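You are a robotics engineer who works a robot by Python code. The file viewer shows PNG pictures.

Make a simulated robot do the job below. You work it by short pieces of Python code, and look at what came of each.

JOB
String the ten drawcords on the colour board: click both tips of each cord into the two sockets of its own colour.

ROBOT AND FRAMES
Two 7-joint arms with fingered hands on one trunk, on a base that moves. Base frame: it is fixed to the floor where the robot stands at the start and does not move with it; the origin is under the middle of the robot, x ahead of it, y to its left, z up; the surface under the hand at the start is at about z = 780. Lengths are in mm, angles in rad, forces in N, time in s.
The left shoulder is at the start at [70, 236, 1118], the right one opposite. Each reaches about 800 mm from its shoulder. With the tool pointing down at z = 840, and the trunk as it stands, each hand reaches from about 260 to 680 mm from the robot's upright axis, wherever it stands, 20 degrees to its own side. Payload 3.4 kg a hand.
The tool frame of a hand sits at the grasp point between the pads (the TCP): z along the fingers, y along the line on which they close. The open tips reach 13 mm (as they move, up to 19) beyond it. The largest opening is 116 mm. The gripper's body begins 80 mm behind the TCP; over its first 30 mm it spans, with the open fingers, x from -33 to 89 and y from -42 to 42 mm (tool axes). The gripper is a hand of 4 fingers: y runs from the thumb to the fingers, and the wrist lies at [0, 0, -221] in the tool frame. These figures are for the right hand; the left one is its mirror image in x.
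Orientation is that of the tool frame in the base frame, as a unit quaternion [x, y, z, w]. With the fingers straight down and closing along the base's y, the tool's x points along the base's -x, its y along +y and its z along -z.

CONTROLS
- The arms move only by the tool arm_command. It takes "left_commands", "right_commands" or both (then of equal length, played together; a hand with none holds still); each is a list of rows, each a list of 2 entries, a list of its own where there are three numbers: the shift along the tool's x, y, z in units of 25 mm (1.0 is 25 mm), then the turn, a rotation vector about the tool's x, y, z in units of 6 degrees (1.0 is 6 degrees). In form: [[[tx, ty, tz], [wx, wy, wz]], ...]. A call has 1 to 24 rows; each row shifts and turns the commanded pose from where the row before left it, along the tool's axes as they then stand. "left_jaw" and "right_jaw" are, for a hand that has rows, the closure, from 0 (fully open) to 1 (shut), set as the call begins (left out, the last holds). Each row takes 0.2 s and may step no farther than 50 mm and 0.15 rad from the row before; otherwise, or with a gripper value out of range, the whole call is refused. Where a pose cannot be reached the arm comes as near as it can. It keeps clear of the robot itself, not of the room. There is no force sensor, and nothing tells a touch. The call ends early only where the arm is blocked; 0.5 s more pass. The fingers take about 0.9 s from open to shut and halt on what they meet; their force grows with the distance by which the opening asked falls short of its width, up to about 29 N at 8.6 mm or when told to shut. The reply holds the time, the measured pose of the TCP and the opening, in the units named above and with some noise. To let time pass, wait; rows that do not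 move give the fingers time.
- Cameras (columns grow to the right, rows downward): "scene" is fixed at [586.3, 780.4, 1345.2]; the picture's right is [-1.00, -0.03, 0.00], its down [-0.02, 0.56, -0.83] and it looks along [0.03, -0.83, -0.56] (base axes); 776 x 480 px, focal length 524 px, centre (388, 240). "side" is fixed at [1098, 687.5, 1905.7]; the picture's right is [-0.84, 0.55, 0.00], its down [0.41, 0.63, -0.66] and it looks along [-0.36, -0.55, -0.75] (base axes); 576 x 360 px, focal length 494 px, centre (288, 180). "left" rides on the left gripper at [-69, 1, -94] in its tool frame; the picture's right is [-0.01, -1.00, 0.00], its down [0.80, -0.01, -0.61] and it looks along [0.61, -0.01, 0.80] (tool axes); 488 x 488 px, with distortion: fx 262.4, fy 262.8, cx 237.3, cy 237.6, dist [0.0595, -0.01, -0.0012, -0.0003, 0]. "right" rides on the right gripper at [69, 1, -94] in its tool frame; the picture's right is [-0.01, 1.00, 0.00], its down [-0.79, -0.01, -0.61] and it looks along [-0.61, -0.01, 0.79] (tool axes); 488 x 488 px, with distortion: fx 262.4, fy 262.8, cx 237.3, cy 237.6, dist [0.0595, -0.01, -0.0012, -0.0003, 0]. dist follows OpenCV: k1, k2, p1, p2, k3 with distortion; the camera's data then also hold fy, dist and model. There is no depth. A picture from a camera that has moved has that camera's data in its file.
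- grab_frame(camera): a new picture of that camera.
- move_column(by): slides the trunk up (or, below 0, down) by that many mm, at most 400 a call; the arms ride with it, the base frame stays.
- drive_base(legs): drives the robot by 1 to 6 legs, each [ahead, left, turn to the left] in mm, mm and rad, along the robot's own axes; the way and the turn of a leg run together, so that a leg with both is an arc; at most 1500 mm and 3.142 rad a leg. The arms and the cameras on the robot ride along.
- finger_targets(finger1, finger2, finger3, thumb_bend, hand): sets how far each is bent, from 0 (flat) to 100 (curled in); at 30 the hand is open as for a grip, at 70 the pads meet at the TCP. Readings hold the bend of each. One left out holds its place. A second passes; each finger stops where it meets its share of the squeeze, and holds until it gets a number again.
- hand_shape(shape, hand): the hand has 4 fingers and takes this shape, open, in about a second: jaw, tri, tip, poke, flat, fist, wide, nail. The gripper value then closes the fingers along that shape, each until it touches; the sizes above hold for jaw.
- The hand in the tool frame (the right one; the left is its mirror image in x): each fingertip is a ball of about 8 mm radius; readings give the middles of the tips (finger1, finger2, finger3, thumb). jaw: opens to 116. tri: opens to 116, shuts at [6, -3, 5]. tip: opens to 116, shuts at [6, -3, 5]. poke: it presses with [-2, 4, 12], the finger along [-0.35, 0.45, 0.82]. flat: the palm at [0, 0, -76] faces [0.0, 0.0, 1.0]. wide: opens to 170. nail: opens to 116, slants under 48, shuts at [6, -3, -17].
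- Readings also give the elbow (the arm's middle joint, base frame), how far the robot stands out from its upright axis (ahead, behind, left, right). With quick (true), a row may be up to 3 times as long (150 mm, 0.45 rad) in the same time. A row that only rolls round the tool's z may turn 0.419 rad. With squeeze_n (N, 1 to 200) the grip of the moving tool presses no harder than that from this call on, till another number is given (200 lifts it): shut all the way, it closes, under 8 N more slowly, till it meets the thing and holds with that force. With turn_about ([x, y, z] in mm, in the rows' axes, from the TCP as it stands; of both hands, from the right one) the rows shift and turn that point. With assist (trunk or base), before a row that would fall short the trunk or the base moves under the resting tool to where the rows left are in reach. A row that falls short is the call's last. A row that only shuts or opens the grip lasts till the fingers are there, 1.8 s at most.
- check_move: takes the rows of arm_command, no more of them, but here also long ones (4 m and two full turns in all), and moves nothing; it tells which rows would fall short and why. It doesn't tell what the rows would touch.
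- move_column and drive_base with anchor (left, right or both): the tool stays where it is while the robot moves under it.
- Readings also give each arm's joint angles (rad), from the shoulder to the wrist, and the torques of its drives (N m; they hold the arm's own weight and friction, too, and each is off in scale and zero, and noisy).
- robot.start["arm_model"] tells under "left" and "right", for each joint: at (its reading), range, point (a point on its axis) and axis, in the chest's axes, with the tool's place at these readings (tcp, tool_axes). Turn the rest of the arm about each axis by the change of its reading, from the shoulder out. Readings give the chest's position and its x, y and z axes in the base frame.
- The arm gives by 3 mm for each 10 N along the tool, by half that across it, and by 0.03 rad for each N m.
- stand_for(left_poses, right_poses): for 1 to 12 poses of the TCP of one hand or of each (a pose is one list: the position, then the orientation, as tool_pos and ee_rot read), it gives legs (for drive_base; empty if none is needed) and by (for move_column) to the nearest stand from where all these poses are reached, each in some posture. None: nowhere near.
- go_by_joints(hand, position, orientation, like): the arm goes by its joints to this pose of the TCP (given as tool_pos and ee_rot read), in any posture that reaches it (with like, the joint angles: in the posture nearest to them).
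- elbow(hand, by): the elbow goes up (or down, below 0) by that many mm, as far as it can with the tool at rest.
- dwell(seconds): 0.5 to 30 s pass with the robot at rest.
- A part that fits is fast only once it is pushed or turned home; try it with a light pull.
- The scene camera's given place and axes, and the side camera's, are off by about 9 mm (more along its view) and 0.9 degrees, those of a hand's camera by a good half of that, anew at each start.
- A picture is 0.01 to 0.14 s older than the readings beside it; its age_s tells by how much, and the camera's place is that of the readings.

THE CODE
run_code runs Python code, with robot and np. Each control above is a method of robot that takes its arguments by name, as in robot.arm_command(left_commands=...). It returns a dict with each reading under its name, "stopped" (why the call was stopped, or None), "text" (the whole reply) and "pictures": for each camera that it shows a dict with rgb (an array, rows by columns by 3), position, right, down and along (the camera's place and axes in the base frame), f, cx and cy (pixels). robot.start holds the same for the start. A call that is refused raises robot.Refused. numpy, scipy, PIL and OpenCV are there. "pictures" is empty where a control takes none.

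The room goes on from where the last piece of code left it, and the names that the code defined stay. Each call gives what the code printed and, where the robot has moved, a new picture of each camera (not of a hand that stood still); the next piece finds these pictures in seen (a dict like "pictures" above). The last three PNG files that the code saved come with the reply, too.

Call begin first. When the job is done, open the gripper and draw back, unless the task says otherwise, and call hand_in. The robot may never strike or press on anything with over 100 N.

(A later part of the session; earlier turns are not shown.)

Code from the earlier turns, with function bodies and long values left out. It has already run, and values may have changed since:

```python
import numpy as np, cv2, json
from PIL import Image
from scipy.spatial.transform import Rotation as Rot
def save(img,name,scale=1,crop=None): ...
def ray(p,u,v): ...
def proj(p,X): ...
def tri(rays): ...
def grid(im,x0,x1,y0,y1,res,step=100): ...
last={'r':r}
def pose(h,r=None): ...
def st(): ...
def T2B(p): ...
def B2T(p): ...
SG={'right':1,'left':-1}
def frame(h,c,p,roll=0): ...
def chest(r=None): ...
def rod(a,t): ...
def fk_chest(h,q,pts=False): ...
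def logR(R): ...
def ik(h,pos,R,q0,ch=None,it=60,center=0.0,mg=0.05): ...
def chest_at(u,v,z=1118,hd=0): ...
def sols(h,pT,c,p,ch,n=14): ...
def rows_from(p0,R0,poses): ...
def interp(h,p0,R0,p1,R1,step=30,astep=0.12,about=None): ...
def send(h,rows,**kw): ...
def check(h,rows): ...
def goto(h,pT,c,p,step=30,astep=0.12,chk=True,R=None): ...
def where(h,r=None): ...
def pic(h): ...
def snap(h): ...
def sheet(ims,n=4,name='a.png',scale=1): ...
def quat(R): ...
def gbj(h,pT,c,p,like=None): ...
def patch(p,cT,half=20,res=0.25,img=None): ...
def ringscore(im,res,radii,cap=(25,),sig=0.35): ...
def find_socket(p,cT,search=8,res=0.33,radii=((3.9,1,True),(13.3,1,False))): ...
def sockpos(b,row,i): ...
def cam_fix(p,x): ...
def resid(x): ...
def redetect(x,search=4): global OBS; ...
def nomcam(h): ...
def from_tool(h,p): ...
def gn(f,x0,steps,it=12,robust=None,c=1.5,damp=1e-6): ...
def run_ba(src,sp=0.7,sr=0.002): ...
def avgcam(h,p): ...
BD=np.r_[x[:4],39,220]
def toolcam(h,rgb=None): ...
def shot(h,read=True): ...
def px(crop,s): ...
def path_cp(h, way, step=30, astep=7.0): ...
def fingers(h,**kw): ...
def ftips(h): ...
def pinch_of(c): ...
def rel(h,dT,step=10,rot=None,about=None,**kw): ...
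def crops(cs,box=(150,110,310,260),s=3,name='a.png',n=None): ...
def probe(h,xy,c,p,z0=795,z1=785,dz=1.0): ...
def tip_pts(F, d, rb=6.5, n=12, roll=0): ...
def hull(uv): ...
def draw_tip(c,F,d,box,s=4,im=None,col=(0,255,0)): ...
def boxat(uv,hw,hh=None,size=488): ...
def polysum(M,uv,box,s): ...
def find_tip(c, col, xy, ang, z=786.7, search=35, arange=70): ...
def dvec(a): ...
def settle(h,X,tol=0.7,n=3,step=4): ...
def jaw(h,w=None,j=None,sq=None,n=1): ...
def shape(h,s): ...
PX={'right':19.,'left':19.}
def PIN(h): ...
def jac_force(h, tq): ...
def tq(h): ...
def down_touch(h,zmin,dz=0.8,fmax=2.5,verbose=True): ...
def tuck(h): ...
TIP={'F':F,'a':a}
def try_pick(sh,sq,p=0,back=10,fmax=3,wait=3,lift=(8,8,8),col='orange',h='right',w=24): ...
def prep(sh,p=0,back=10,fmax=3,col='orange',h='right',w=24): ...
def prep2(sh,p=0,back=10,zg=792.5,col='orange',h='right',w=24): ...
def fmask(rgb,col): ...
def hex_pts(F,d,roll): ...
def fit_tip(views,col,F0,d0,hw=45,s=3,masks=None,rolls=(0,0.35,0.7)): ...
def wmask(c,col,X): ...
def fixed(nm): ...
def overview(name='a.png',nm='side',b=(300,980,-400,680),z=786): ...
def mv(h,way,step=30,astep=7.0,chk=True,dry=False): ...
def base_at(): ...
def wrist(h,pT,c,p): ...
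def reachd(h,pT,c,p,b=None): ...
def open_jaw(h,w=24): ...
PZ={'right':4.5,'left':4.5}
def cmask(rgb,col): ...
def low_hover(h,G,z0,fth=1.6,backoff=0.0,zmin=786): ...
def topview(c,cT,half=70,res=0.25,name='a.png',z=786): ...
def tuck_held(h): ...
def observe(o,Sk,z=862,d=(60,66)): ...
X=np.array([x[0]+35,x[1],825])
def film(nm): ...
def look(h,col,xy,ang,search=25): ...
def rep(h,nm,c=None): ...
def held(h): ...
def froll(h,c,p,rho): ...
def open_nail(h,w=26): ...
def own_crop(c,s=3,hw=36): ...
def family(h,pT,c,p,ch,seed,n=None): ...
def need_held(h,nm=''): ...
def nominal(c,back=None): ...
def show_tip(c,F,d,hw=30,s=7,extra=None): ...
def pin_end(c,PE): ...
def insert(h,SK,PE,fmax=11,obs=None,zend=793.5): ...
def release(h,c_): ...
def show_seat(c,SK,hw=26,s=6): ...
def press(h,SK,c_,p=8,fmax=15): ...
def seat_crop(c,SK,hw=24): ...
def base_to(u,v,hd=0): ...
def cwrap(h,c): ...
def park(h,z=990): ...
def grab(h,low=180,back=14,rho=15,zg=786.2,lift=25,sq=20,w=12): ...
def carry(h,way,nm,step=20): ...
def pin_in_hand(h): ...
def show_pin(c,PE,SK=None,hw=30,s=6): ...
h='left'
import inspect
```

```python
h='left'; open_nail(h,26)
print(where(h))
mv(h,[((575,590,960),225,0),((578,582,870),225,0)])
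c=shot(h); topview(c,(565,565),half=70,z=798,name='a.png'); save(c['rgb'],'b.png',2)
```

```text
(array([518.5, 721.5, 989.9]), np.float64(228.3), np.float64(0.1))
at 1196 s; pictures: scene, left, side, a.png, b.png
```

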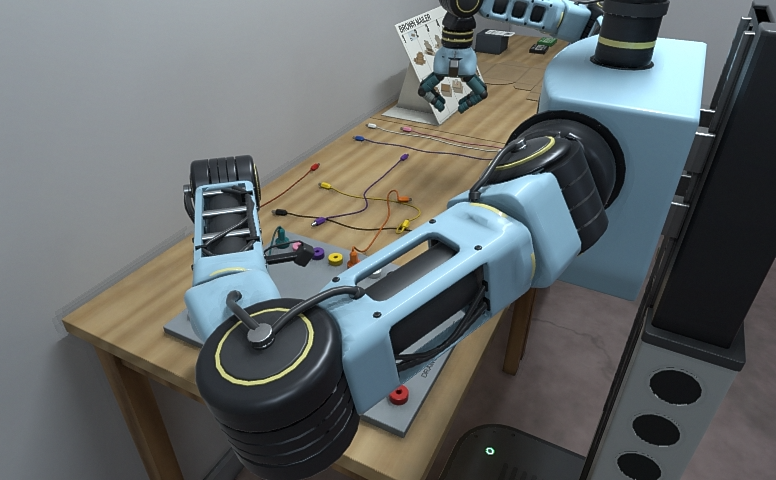

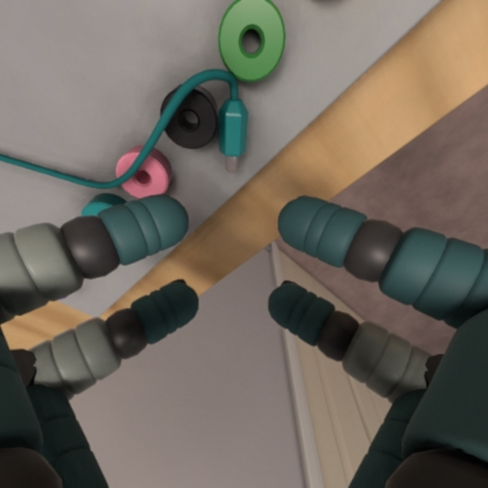

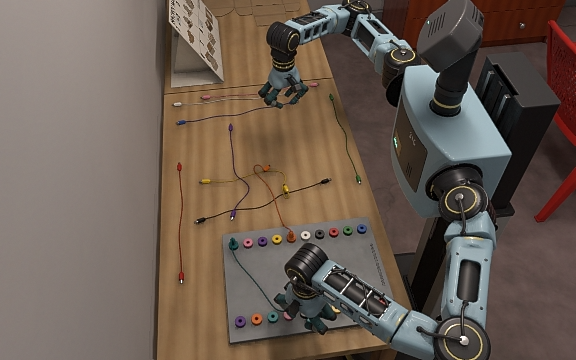

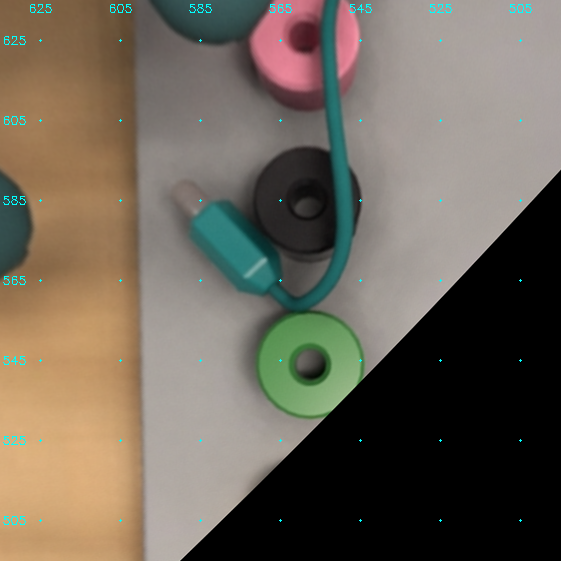

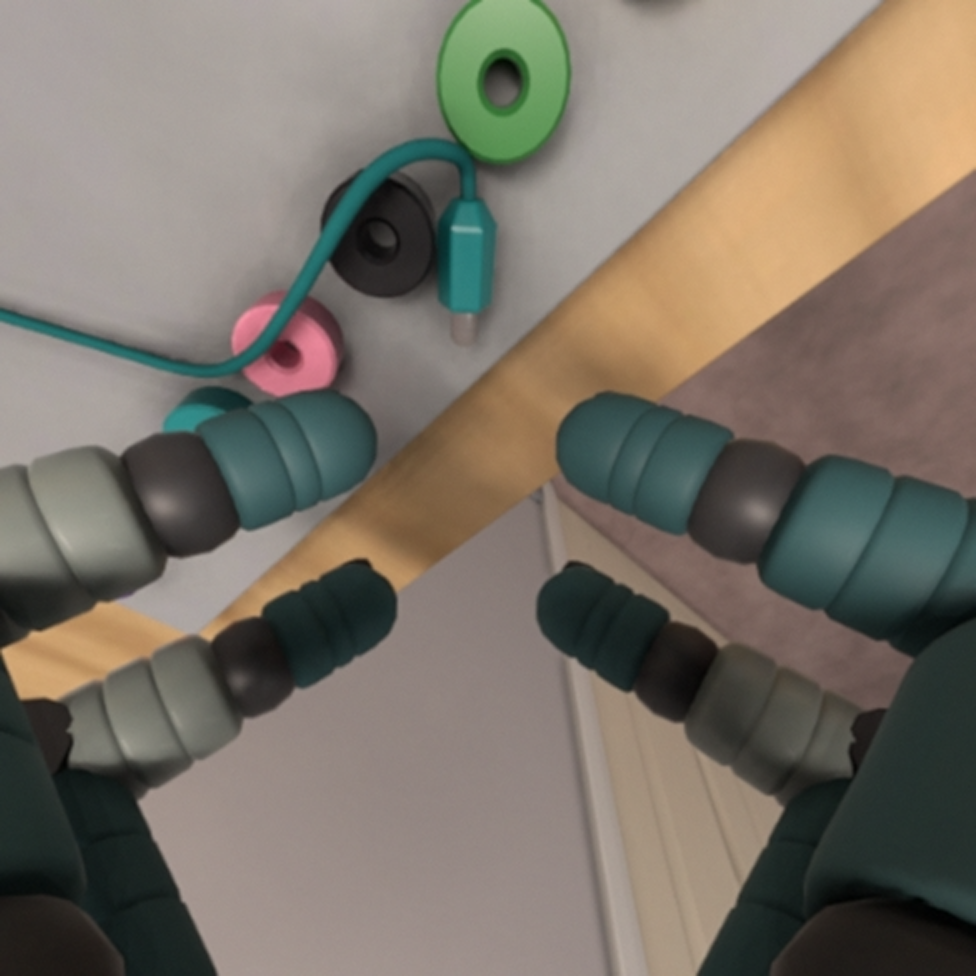

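```python
shape(h,'wide'); jaw(h,j=0,sq=200); PZ[h]=4.5
mv(h,[((640,530,880),225,0)]); c1=shot(h)
mv(h,[((730,580,880),225,0)]); c2=shot(h)
def ontop(c,cT,half,z): 
    topview(c,cT,half=half,res=0.4,z=z,name='t.png'); return np.array(Image.open('t.png'))
from PIL import Image
sheet([ontop(c1,(650,500),110,794),ontop(c2,(650,500),110,794)],2,'a.png')
sheet([c1['rgb'],c2['rgb']],2,'b.png')
print(B2T(c1['position']),B2T(c2['position']))
```

```text
[607.87  500.603 967.515] [699.251 549.583 965.367]
at 1201 s; pictures: scene, left, side, t.png, a.png, b.png
```

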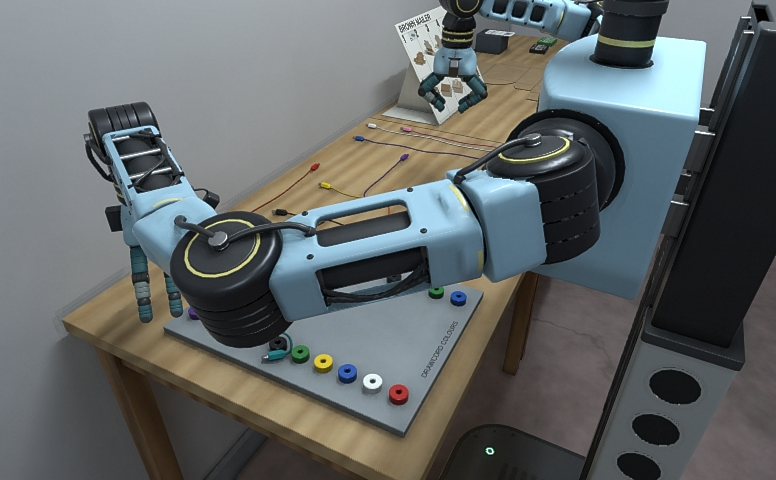

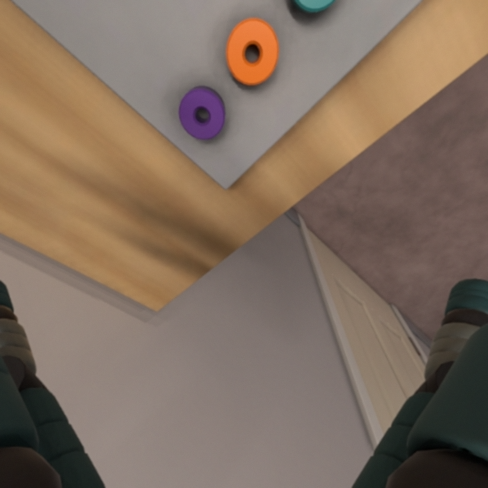

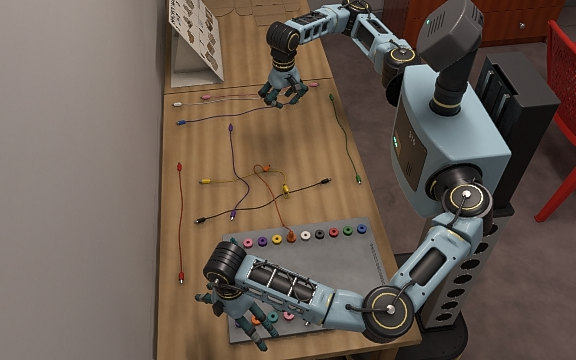

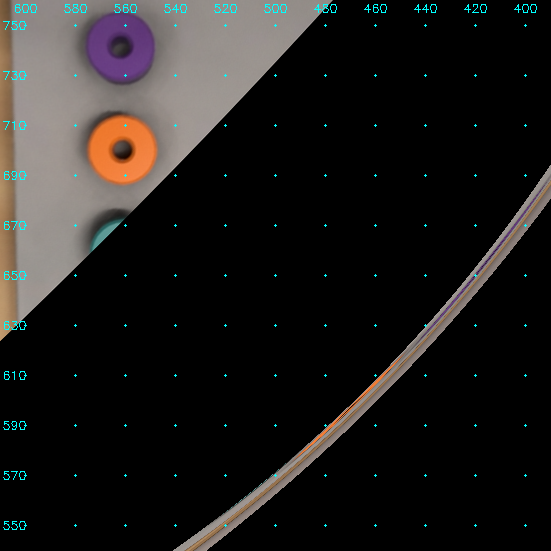

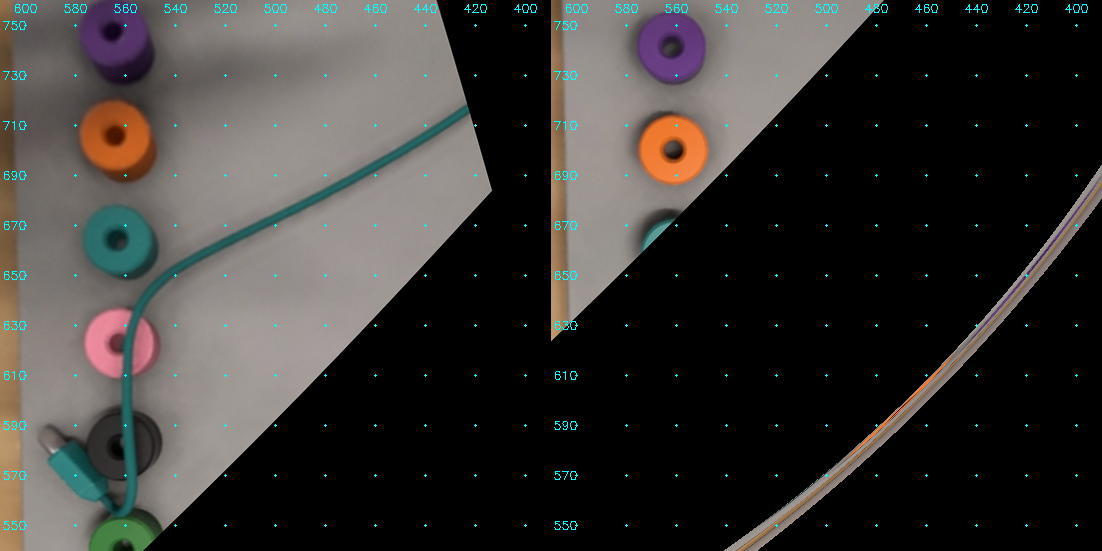

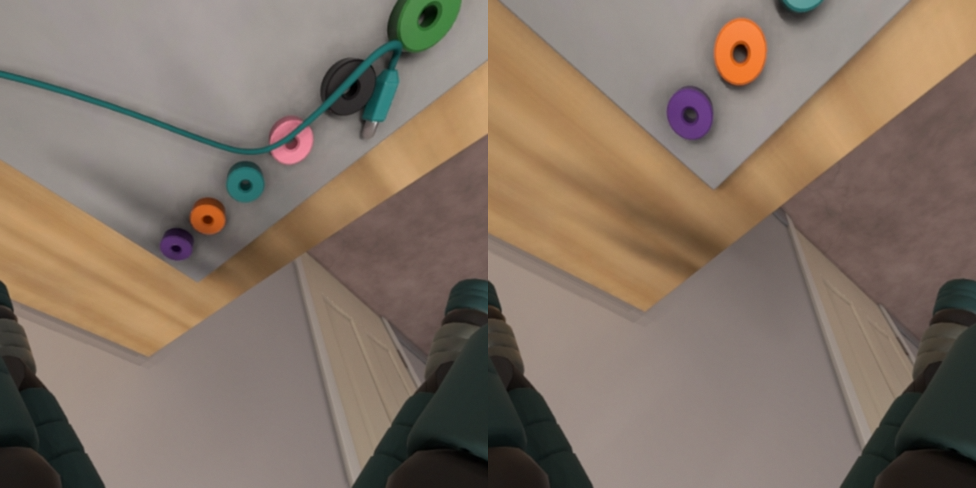

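```python
def cord3d(ca,cb,col,pts,zs=np.arange(792,845,0.5)):
    # pts: pixels on the cord in ca
    ma=cv2.GaussianBlur(cmask(ca['rgb'],col).astype(np.float32),(0,0),1.5); mb=cv2.GaussianBlur(cmask(cb['rgb'],col).astype(np.float32),(0,0),1.5); out=[]
    for uv in pts:
        o,r=ray(ca,*uv); X=o+np.outer((zs-o[2])/r[2],r); q=proj(cb,X).astype(np.float32); s=cv2.remap(mb,q[:,:1],q[:,1:],1).ravel()
        w=np.clip(s-0.6*s.max(),0,None); z=(w*zs).sum()/max(w.sum(),1e-9); out.append(np.r_[B2T(o+r*(z-o[2])/r[2]),s.max()])
    return np.array(out)
mv(h,[((590,560,880),225,0)]); c3=shot(h)
print(cord3d(c,c1,'teal',[(200,79),(186,89),(175,102),(165,119),(155,136),(143,155),(128,175),(105,184),(60,174)]).round(1))
print(cord3d(c,c3,'teal',[(200,79),(186,89),(175,102),(165,119),(155,136),(143,155),(128,175),(105,184),(60,174)]).round(1))
print(B2T(c['position']))
```

```text
[[565.1 551.4 818.2   1. ]
 [570.4 549.9 822.8   1. ]
 [576.6 549.6 823.    1. ]
 [582.7 550.5 827.1   1. ]
 [594.8 551.4 816.8   1. ]
 [606.8 552.5 814.3   0.9]
 [622.  553.  811.5   0.8]
 [639.  547.5 805.2   0.8]
 [659.  527.5 794.3   0.8]]
[[565.5 551.4 816.2   1. ]
 [571.4 549.8 818.3   1. ]
 [577.4 549.6 820.1   1. ]
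 [585.3 550.4 819.6   1. ]
 [593.6 551.4 819.6   0.9]
 [605.3 552.4 817.2   0.9]
 [620.2 552.9 814.3   0.7]
 [635.6 547.7 809.8   0.9]
 [658.2 527.7 795.3   0.8]]
[545.429 551.605 933.276]
at 1203 s; pictures: scene, left, side
```

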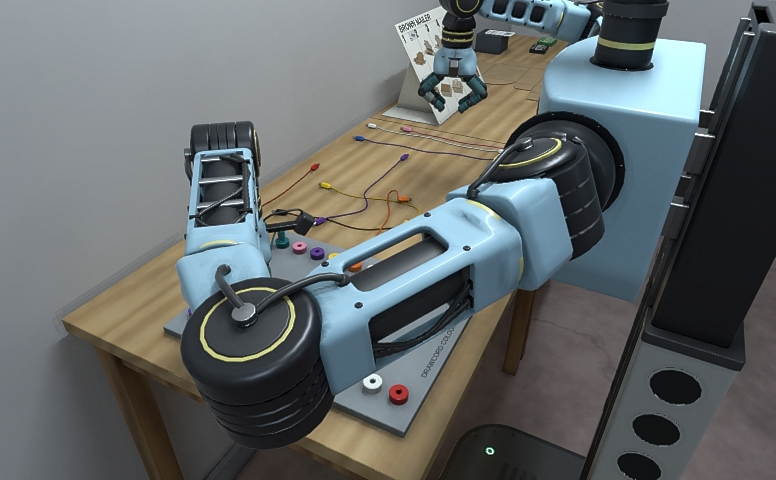

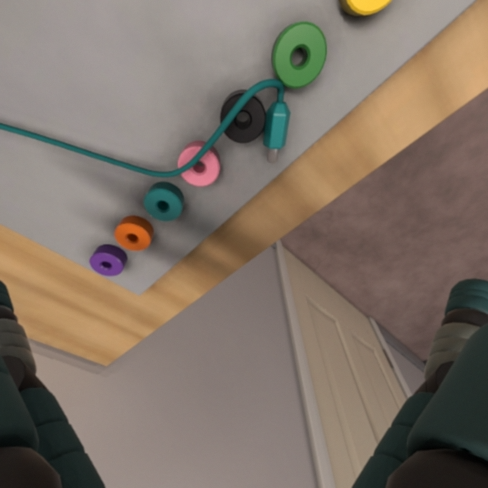

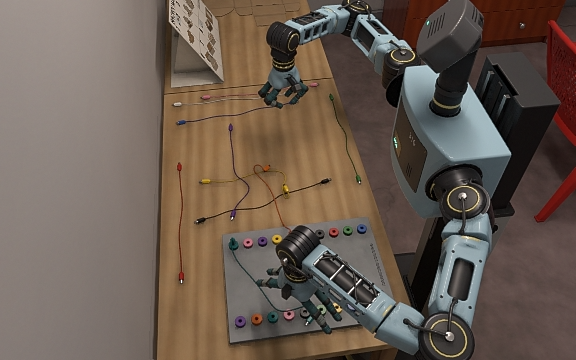

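```python
mv(h,[((590,551,880),180,0)]); shape(h,'jaw'); jaw(h,24,sq=200); PZ[h]=4.5; PX[h]=19.
mv(h,[((590,551,835),180,0)],step=12); c=settle(h,[590,551,817.5],tol=0.8); TIP['t0']=tq(h); ca=rep(h,'at',c)
jaw(h,j=1,sq=15); st(); cb=rep(h,'shut')
rel(h,[0,0,20],step=5); cc=shot(h); rep(h,'up',cc)
crops([ca,cb,cc],box=(140,60,340,260),s=2)
```

```text
at [589.4 550.6 818. ] [[-18.6, 19.4, 3.7], [-18.9, -19.7, 5.8]] [0. 0. 0.]
   shut [589.4 550.6 818. ] [[-19.0, 8.8, 5.7], [-18.0, -6.8, 6.2]] [0.1 0.1 1.2]
   up [589.  551.1 838.6] [[-19.0, 8.8, 5.7], [-18.0, -6.8, 6.2]] [-0.   0.2  0.9]
at 1216 s; pictures: scene, left, side, a.png
```

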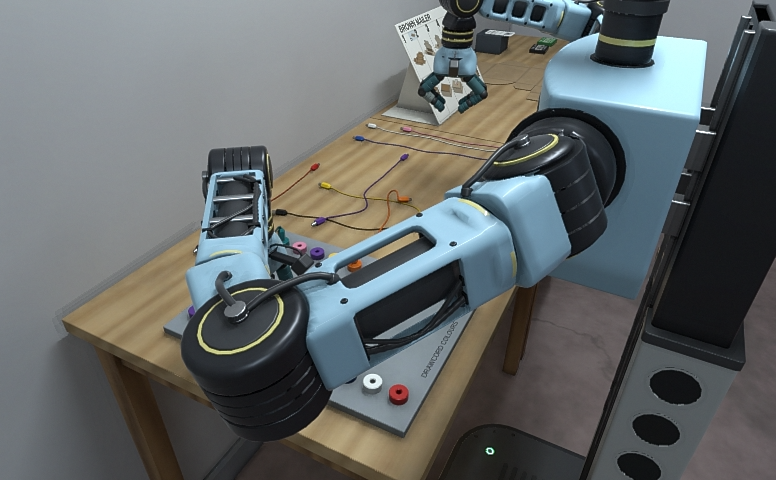

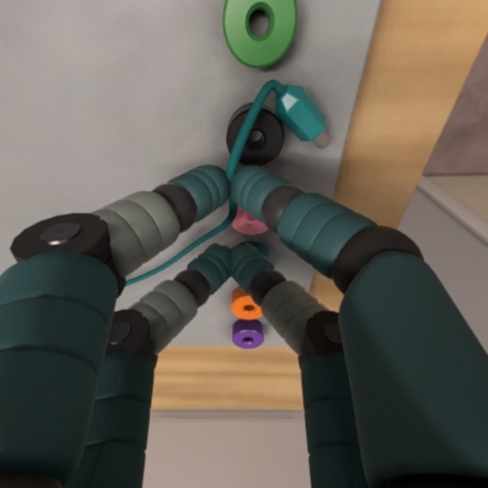

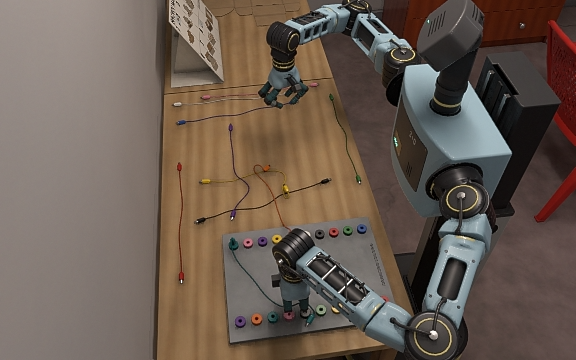

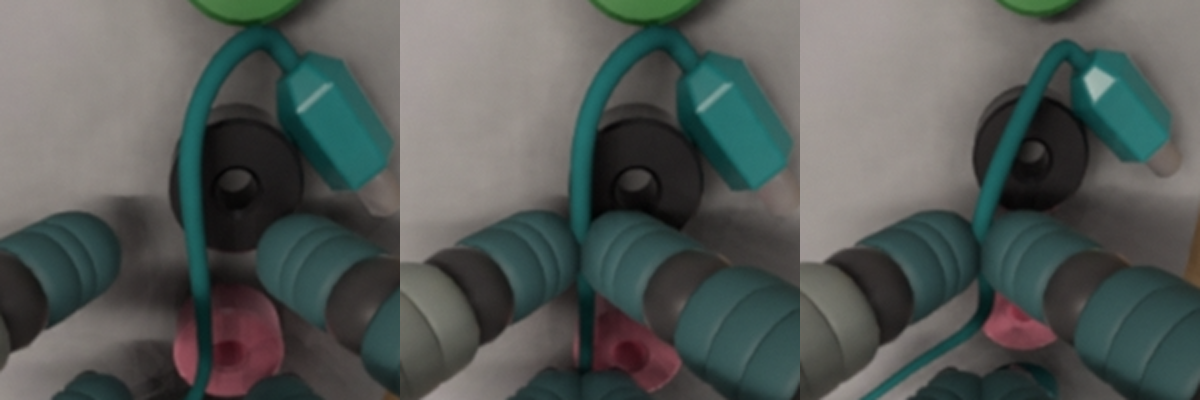

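```python
rel(h,[-10,10,25],step=6); ca=shot(h); rel(h,[0,0,25],step=6); cb=shot(h); rel(h,[0,0,15],step=6); cc=shot(h); rep(h,'up',cc)
crops([ca,cb,cc],box=(140,60,340,260),s=2)
```

```text
up [579.7 561.4 903.2] [[-19.0, 8.8, 5.7], [-18.0, -6.8, 6.2]] [-0.3  0.1  2.6]
at 1222 s; pictures: scene, left, side, a.png
```

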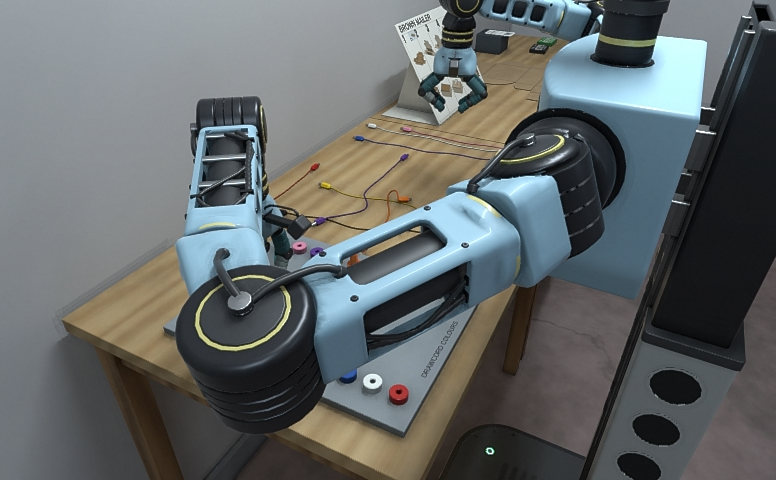

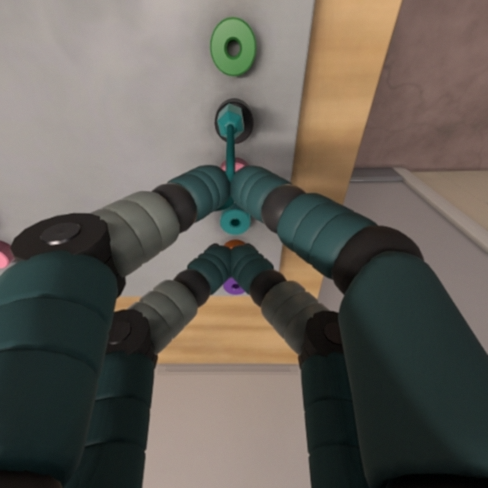

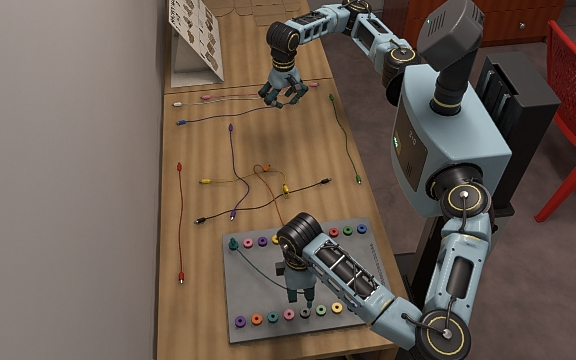

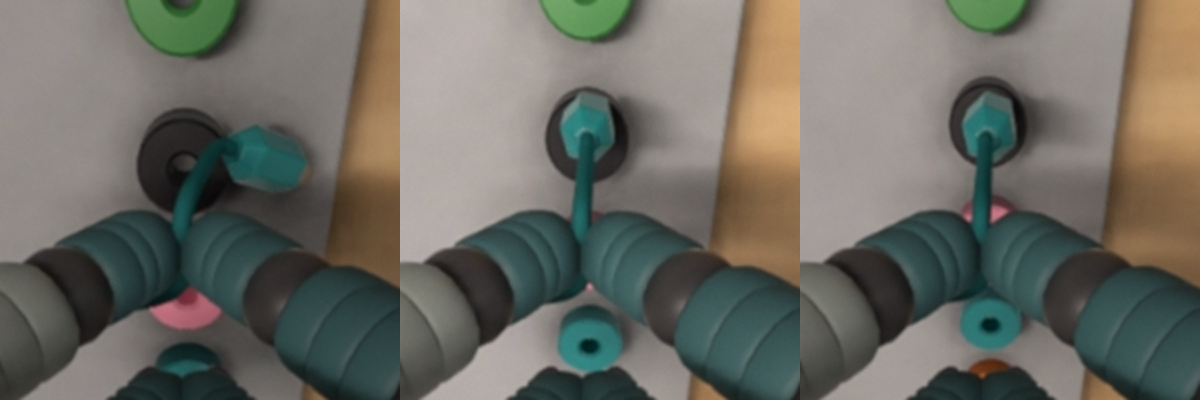

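```python
SK=sockpos(BD,1,7); print(SK)
rel(h,[SK[0]+22-579.7,SK[1]-561.4,0],step=8)
observe('right',SK,z=862,d=(75,82))
co=shot('right'); cl=shot(h)
save(co['rgb'],'a.png',2); print(where(h), B2T(co['position']))
```

```text
[661.387 560.141 804.556]
(array([683.3, 560.4, 903. ]), np.float64(180.1), np.float64(-0.4)) [514.911 412.731 912.512]
at 1235 s; pictures: scene, right, left, side, a.png
```

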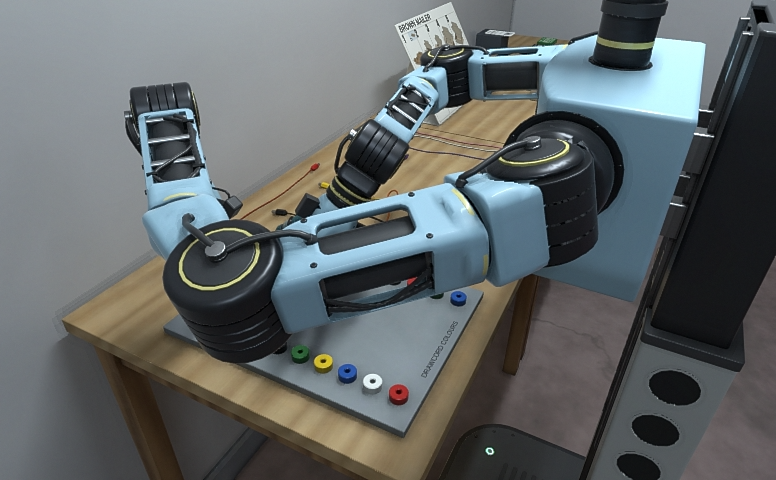

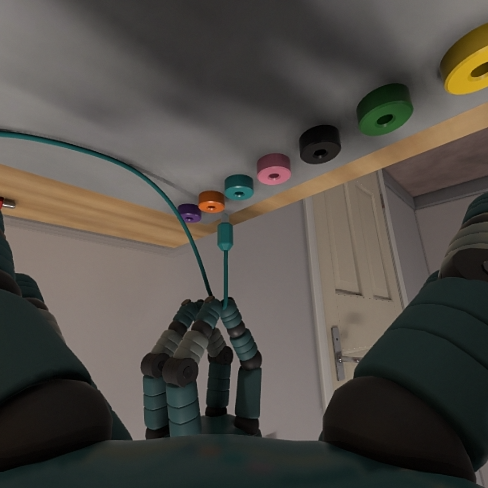

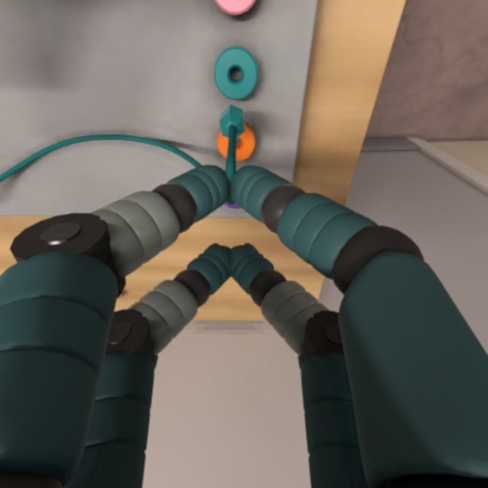

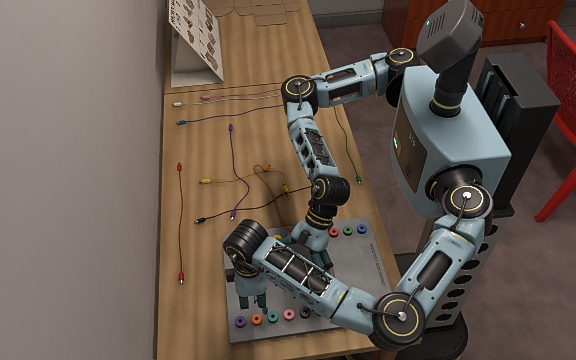

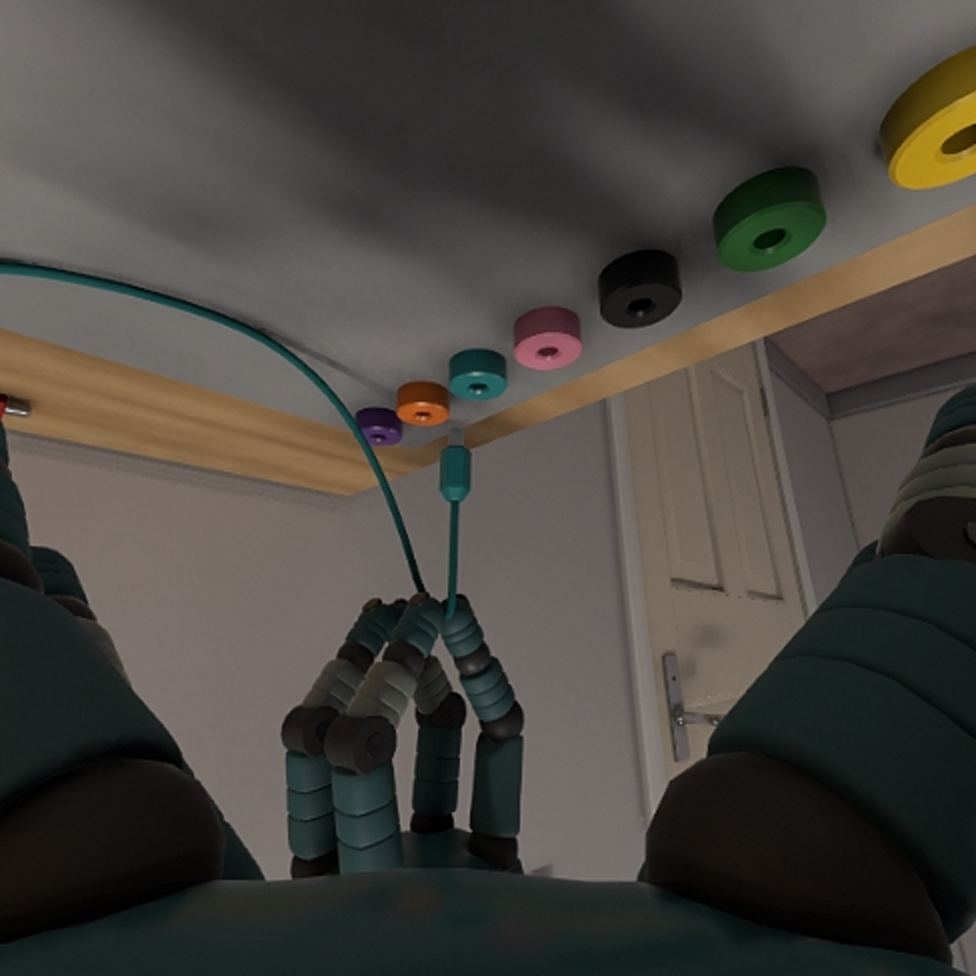

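```python
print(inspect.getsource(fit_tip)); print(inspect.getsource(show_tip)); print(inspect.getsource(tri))
for cc in (co,cl):
    print(find_socket(cc,SK+[0,0,1])[:2])
X=tri([(co,(227.5,235.5)),(cl,(232.5,119))]) if True else None
print(X, B2T(X[0]) if isinstance(X,tuple) else B2T(X))
```

```text
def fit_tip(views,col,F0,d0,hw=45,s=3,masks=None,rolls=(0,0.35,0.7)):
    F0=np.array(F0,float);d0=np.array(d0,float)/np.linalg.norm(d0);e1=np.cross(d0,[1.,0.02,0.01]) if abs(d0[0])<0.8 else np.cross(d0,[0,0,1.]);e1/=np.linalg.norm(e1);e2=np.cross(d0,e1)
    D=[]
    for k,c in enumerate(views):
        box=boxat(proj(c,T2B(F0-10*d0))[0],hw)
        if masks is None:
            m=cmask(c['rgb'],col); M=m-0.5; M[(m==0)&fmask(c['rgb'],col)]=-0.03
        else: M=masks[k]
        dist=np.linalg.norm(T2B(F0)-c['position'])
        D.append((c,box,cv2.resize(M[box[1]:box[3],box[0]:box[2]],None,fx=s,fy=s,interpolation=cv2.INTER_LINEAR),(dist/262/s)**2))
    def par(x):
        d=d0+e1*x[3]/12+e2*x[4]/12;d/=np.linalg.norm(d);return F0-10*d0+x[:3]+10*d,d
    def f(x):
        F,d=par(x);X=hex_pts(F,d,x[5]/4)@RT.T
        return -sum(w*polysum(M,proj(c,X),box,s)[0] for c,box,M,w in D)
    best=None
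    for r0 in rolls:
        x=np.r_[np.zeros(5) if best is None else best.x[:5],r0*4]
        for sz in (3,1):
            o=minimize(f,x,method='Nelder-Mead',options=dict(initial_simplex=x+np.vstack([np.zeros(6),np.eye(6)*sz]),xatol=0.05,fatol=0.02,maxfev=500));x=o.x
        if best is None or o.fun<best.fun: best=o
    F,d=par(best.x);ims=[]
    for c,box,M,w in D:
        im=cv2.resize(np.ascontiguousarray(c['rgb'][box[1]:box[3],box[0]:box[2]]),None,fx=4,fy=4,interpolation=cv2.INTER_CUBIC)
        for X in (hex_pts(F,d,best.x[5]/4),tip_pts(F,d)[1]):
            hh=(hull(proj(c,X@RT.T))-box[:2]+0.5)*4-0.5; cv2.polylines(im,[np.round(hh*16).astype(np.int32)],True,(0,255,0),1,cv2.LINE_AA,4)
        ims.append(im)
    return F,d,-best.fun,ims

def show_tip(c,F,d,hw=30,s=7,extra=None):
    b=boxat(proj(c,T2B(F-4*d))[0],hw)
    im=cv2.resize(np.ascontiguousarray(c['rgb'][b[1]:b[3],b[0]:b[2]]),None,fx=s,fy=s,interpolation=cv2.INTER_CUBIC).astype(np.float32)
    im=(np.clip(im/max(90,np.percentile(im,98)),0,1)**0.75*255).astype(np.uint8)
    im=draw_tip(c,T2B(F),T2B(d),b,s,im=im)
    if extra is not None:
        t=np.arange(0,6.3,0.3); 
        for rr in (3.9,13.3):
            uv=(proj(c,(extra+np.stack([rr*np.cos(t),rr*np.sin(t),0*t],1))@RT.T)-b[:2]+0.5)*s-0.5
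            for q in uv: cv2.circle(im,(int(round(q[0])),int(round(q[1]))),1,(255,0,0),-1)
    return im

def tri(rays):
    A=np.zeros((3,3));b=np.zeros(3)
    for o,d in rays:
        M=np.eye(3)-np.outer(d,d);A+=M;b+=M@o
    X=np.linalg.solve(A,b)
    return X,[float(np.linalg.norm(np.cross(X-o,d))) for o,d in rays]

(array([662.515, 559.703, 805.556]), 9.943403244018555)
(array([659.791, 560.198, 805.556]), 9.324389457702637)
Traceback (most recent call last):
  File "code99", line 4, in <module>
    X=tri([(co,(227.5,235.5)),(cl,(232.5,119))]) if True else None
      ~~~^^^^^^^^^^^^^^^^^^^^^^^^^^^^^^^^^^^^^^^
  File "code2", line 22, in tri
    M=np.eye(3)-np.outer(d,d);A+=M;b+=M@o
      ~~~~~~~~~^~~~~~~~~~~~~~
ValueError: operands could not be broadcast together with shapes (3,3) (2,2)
at 1235 s; pictures: none, as the robot has not moved
```

```python
X,e=tri([ray(co,227.5,235.5),ray(cl,232.5,119)]); X=B2T(X); print(X,e)
F,d,s_,ims=fit_tip([co,cl],'teal',X+[0,0,-11],[0,0,-1.],hw=26); print(F,d,s_,F+10*d)
sheet(ims,2,'a.png',2)
```

```text
[675.141 558.776 841.958] [0.36072453907989677, 0.36072453907992924]
[677.927 559.612 831.522] [ 0.138  0.052 -0.989] 210.4359191467392 [679.309 560.134 821.631]
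at 1235 s; pictures: a.png
```

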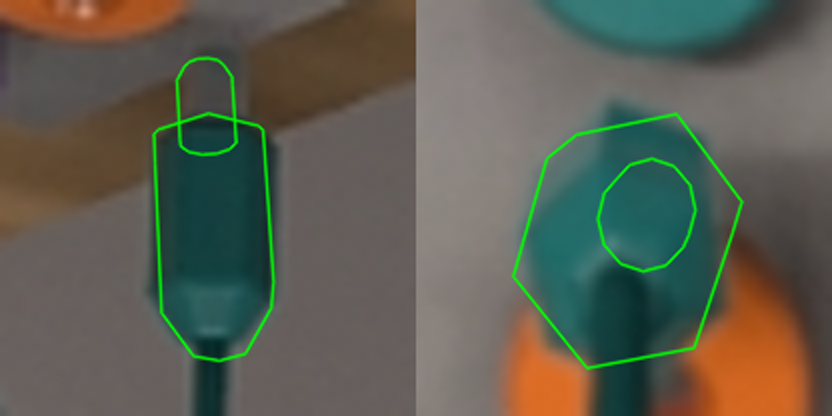

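```python
def two(SK,hw=22,s=10):
    co=shot('right'); cl=shot('left',read=False); ims=[]
    for c in (co,cl):
        b=boxat(proj(c,T2B(SK+[0,0,10]))[0],hw); im=cv2.resize(np.ascontiguousarray(c['rgb'][b[1]:b[3],b[0]:b[2]]),None,fx=s,fy=s,interpolation=cv2.INTER_CUBIC).astype(np.float32)
        im=(np.clip(im/max(90,np.percentile(im,98)),0,1)**0.75*255).astype(np.uint8); ims.append(im)
    return ims,co,cl
rel(h,[-15,1.2,0],step=3); rel(h,[0,0,-11],step=3); robot.dwell(seconds=1.5)
ims,co,cl=two(SK); sheet(ims,2,'a.png')
```

```text
at 1244 s; pictures: scene, left, side, a.png
```

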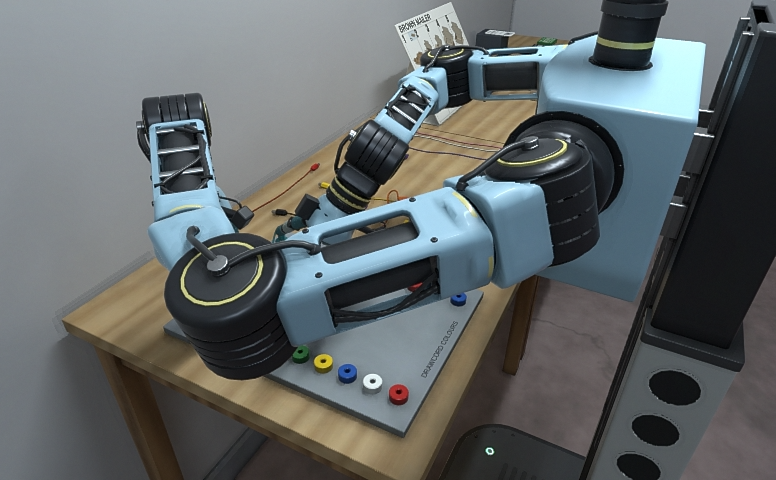

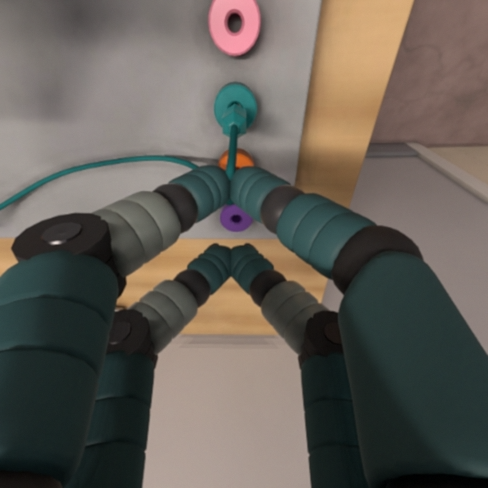

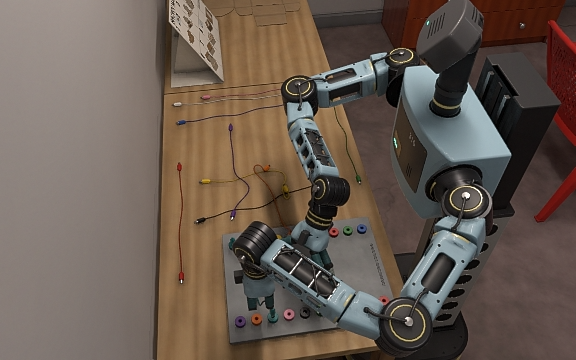

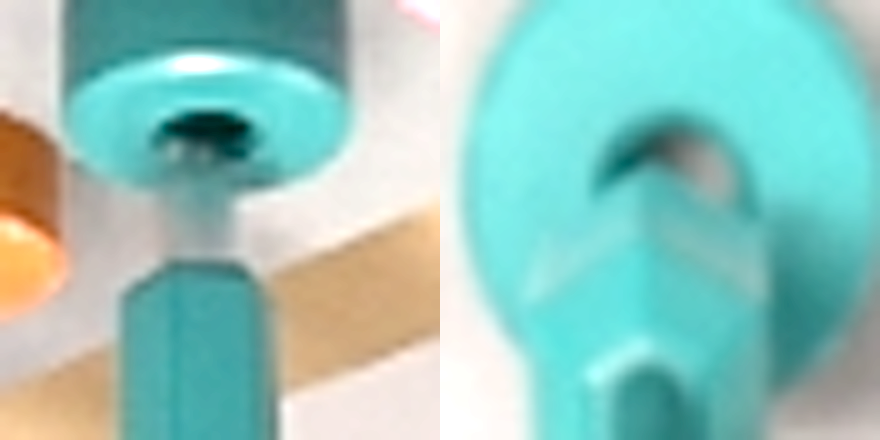

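```python
rel(h,[0,1.2,0]); st(); rel(h,[0,0,-6],step=2); i1,_,_=two(SK,s=7); rel(h,[0,0,-7],step=2); i2,co,cl=two(SK,s=7); sheet(i1+i2,2,'a.png'); print(where(h))
```

```text
(array([668.8, 560.8, 881.2]), np.float64(180.1), np.float64(-0.3))
at 1250 s; pictures: scene, left, side, a.png
```

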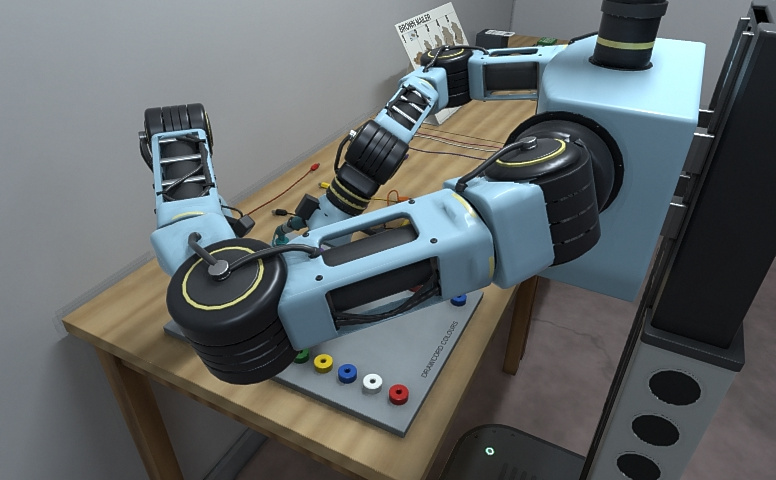

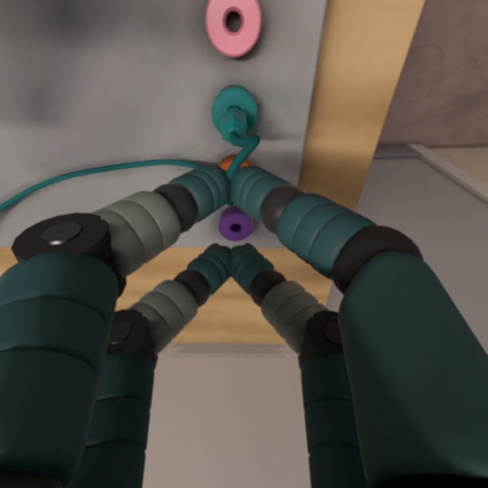

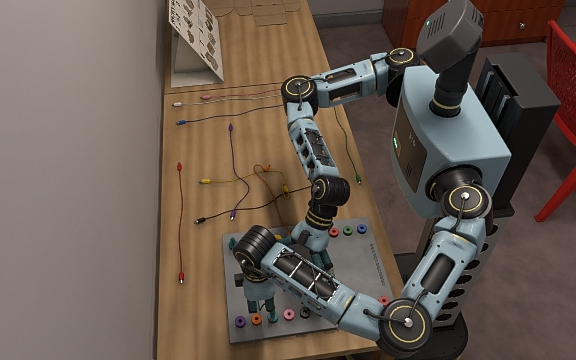

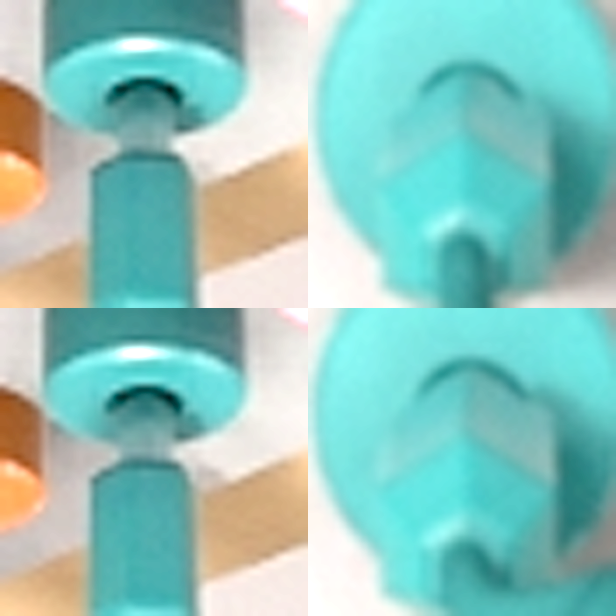

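```python
rel(h,[0,0,4],step=2); ims=[]
for d in ([-4,0,0],[4,4,0],[4,-4,0],[-4,-4,0],[0,4,0]):
    rel(h,d,step=2); i1,_,_=two(SK,s=5); ims.append(np.vstack(i1))
sheet(ims,5,'a.png'); print(where(h))
```

```text
(array([669. , 561.7, 884.3]), np.float64(180.1), np.float64(-0.4))
at 1258 s; pictures: scene, left, side, a.png
```

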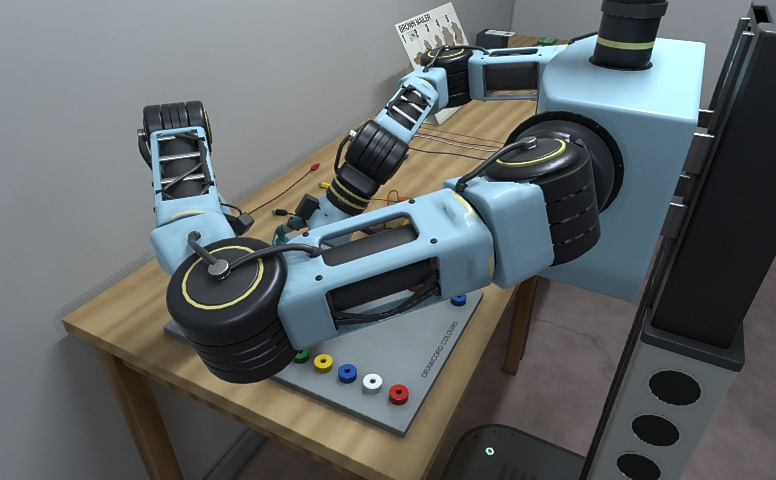

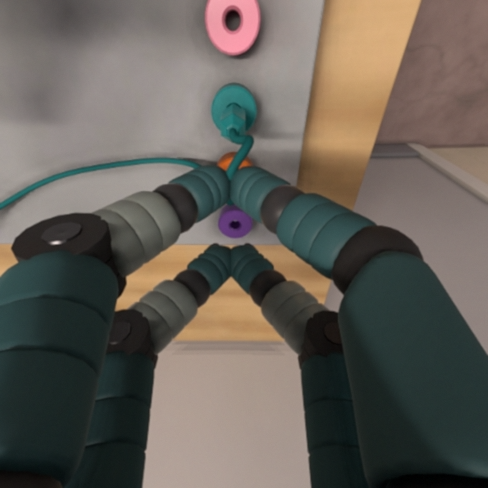

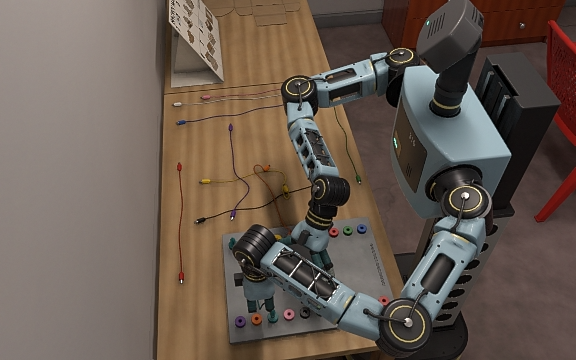

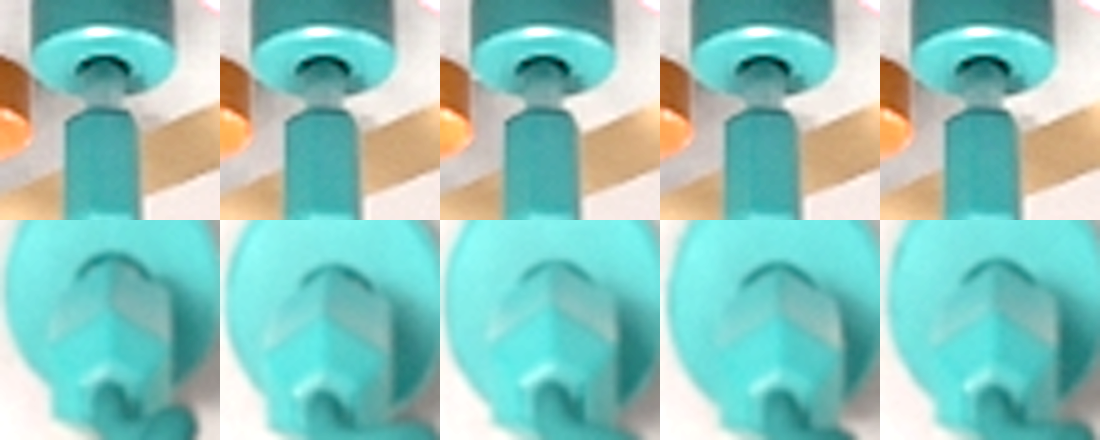

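```python
ims=[]
for d in ([0,-10,-4],[0,-10,-6],[0,-10,-10]):
    rel(h,d,step=3); i1,co,cl=two(SK,s=5); ims.append(np.vstack(i1))
sheet(ims,3,'a.png'); print(where(h)); save(co['rgb'][120:360,120:360][::-1,::-1],'b.png',3)
```

```text
(array([669. , 530.7, 863.6]), np.float64(180.1), np.float64(-0.3))
at 1263 s; pictures: scene, left, side, a.png, b.png
```

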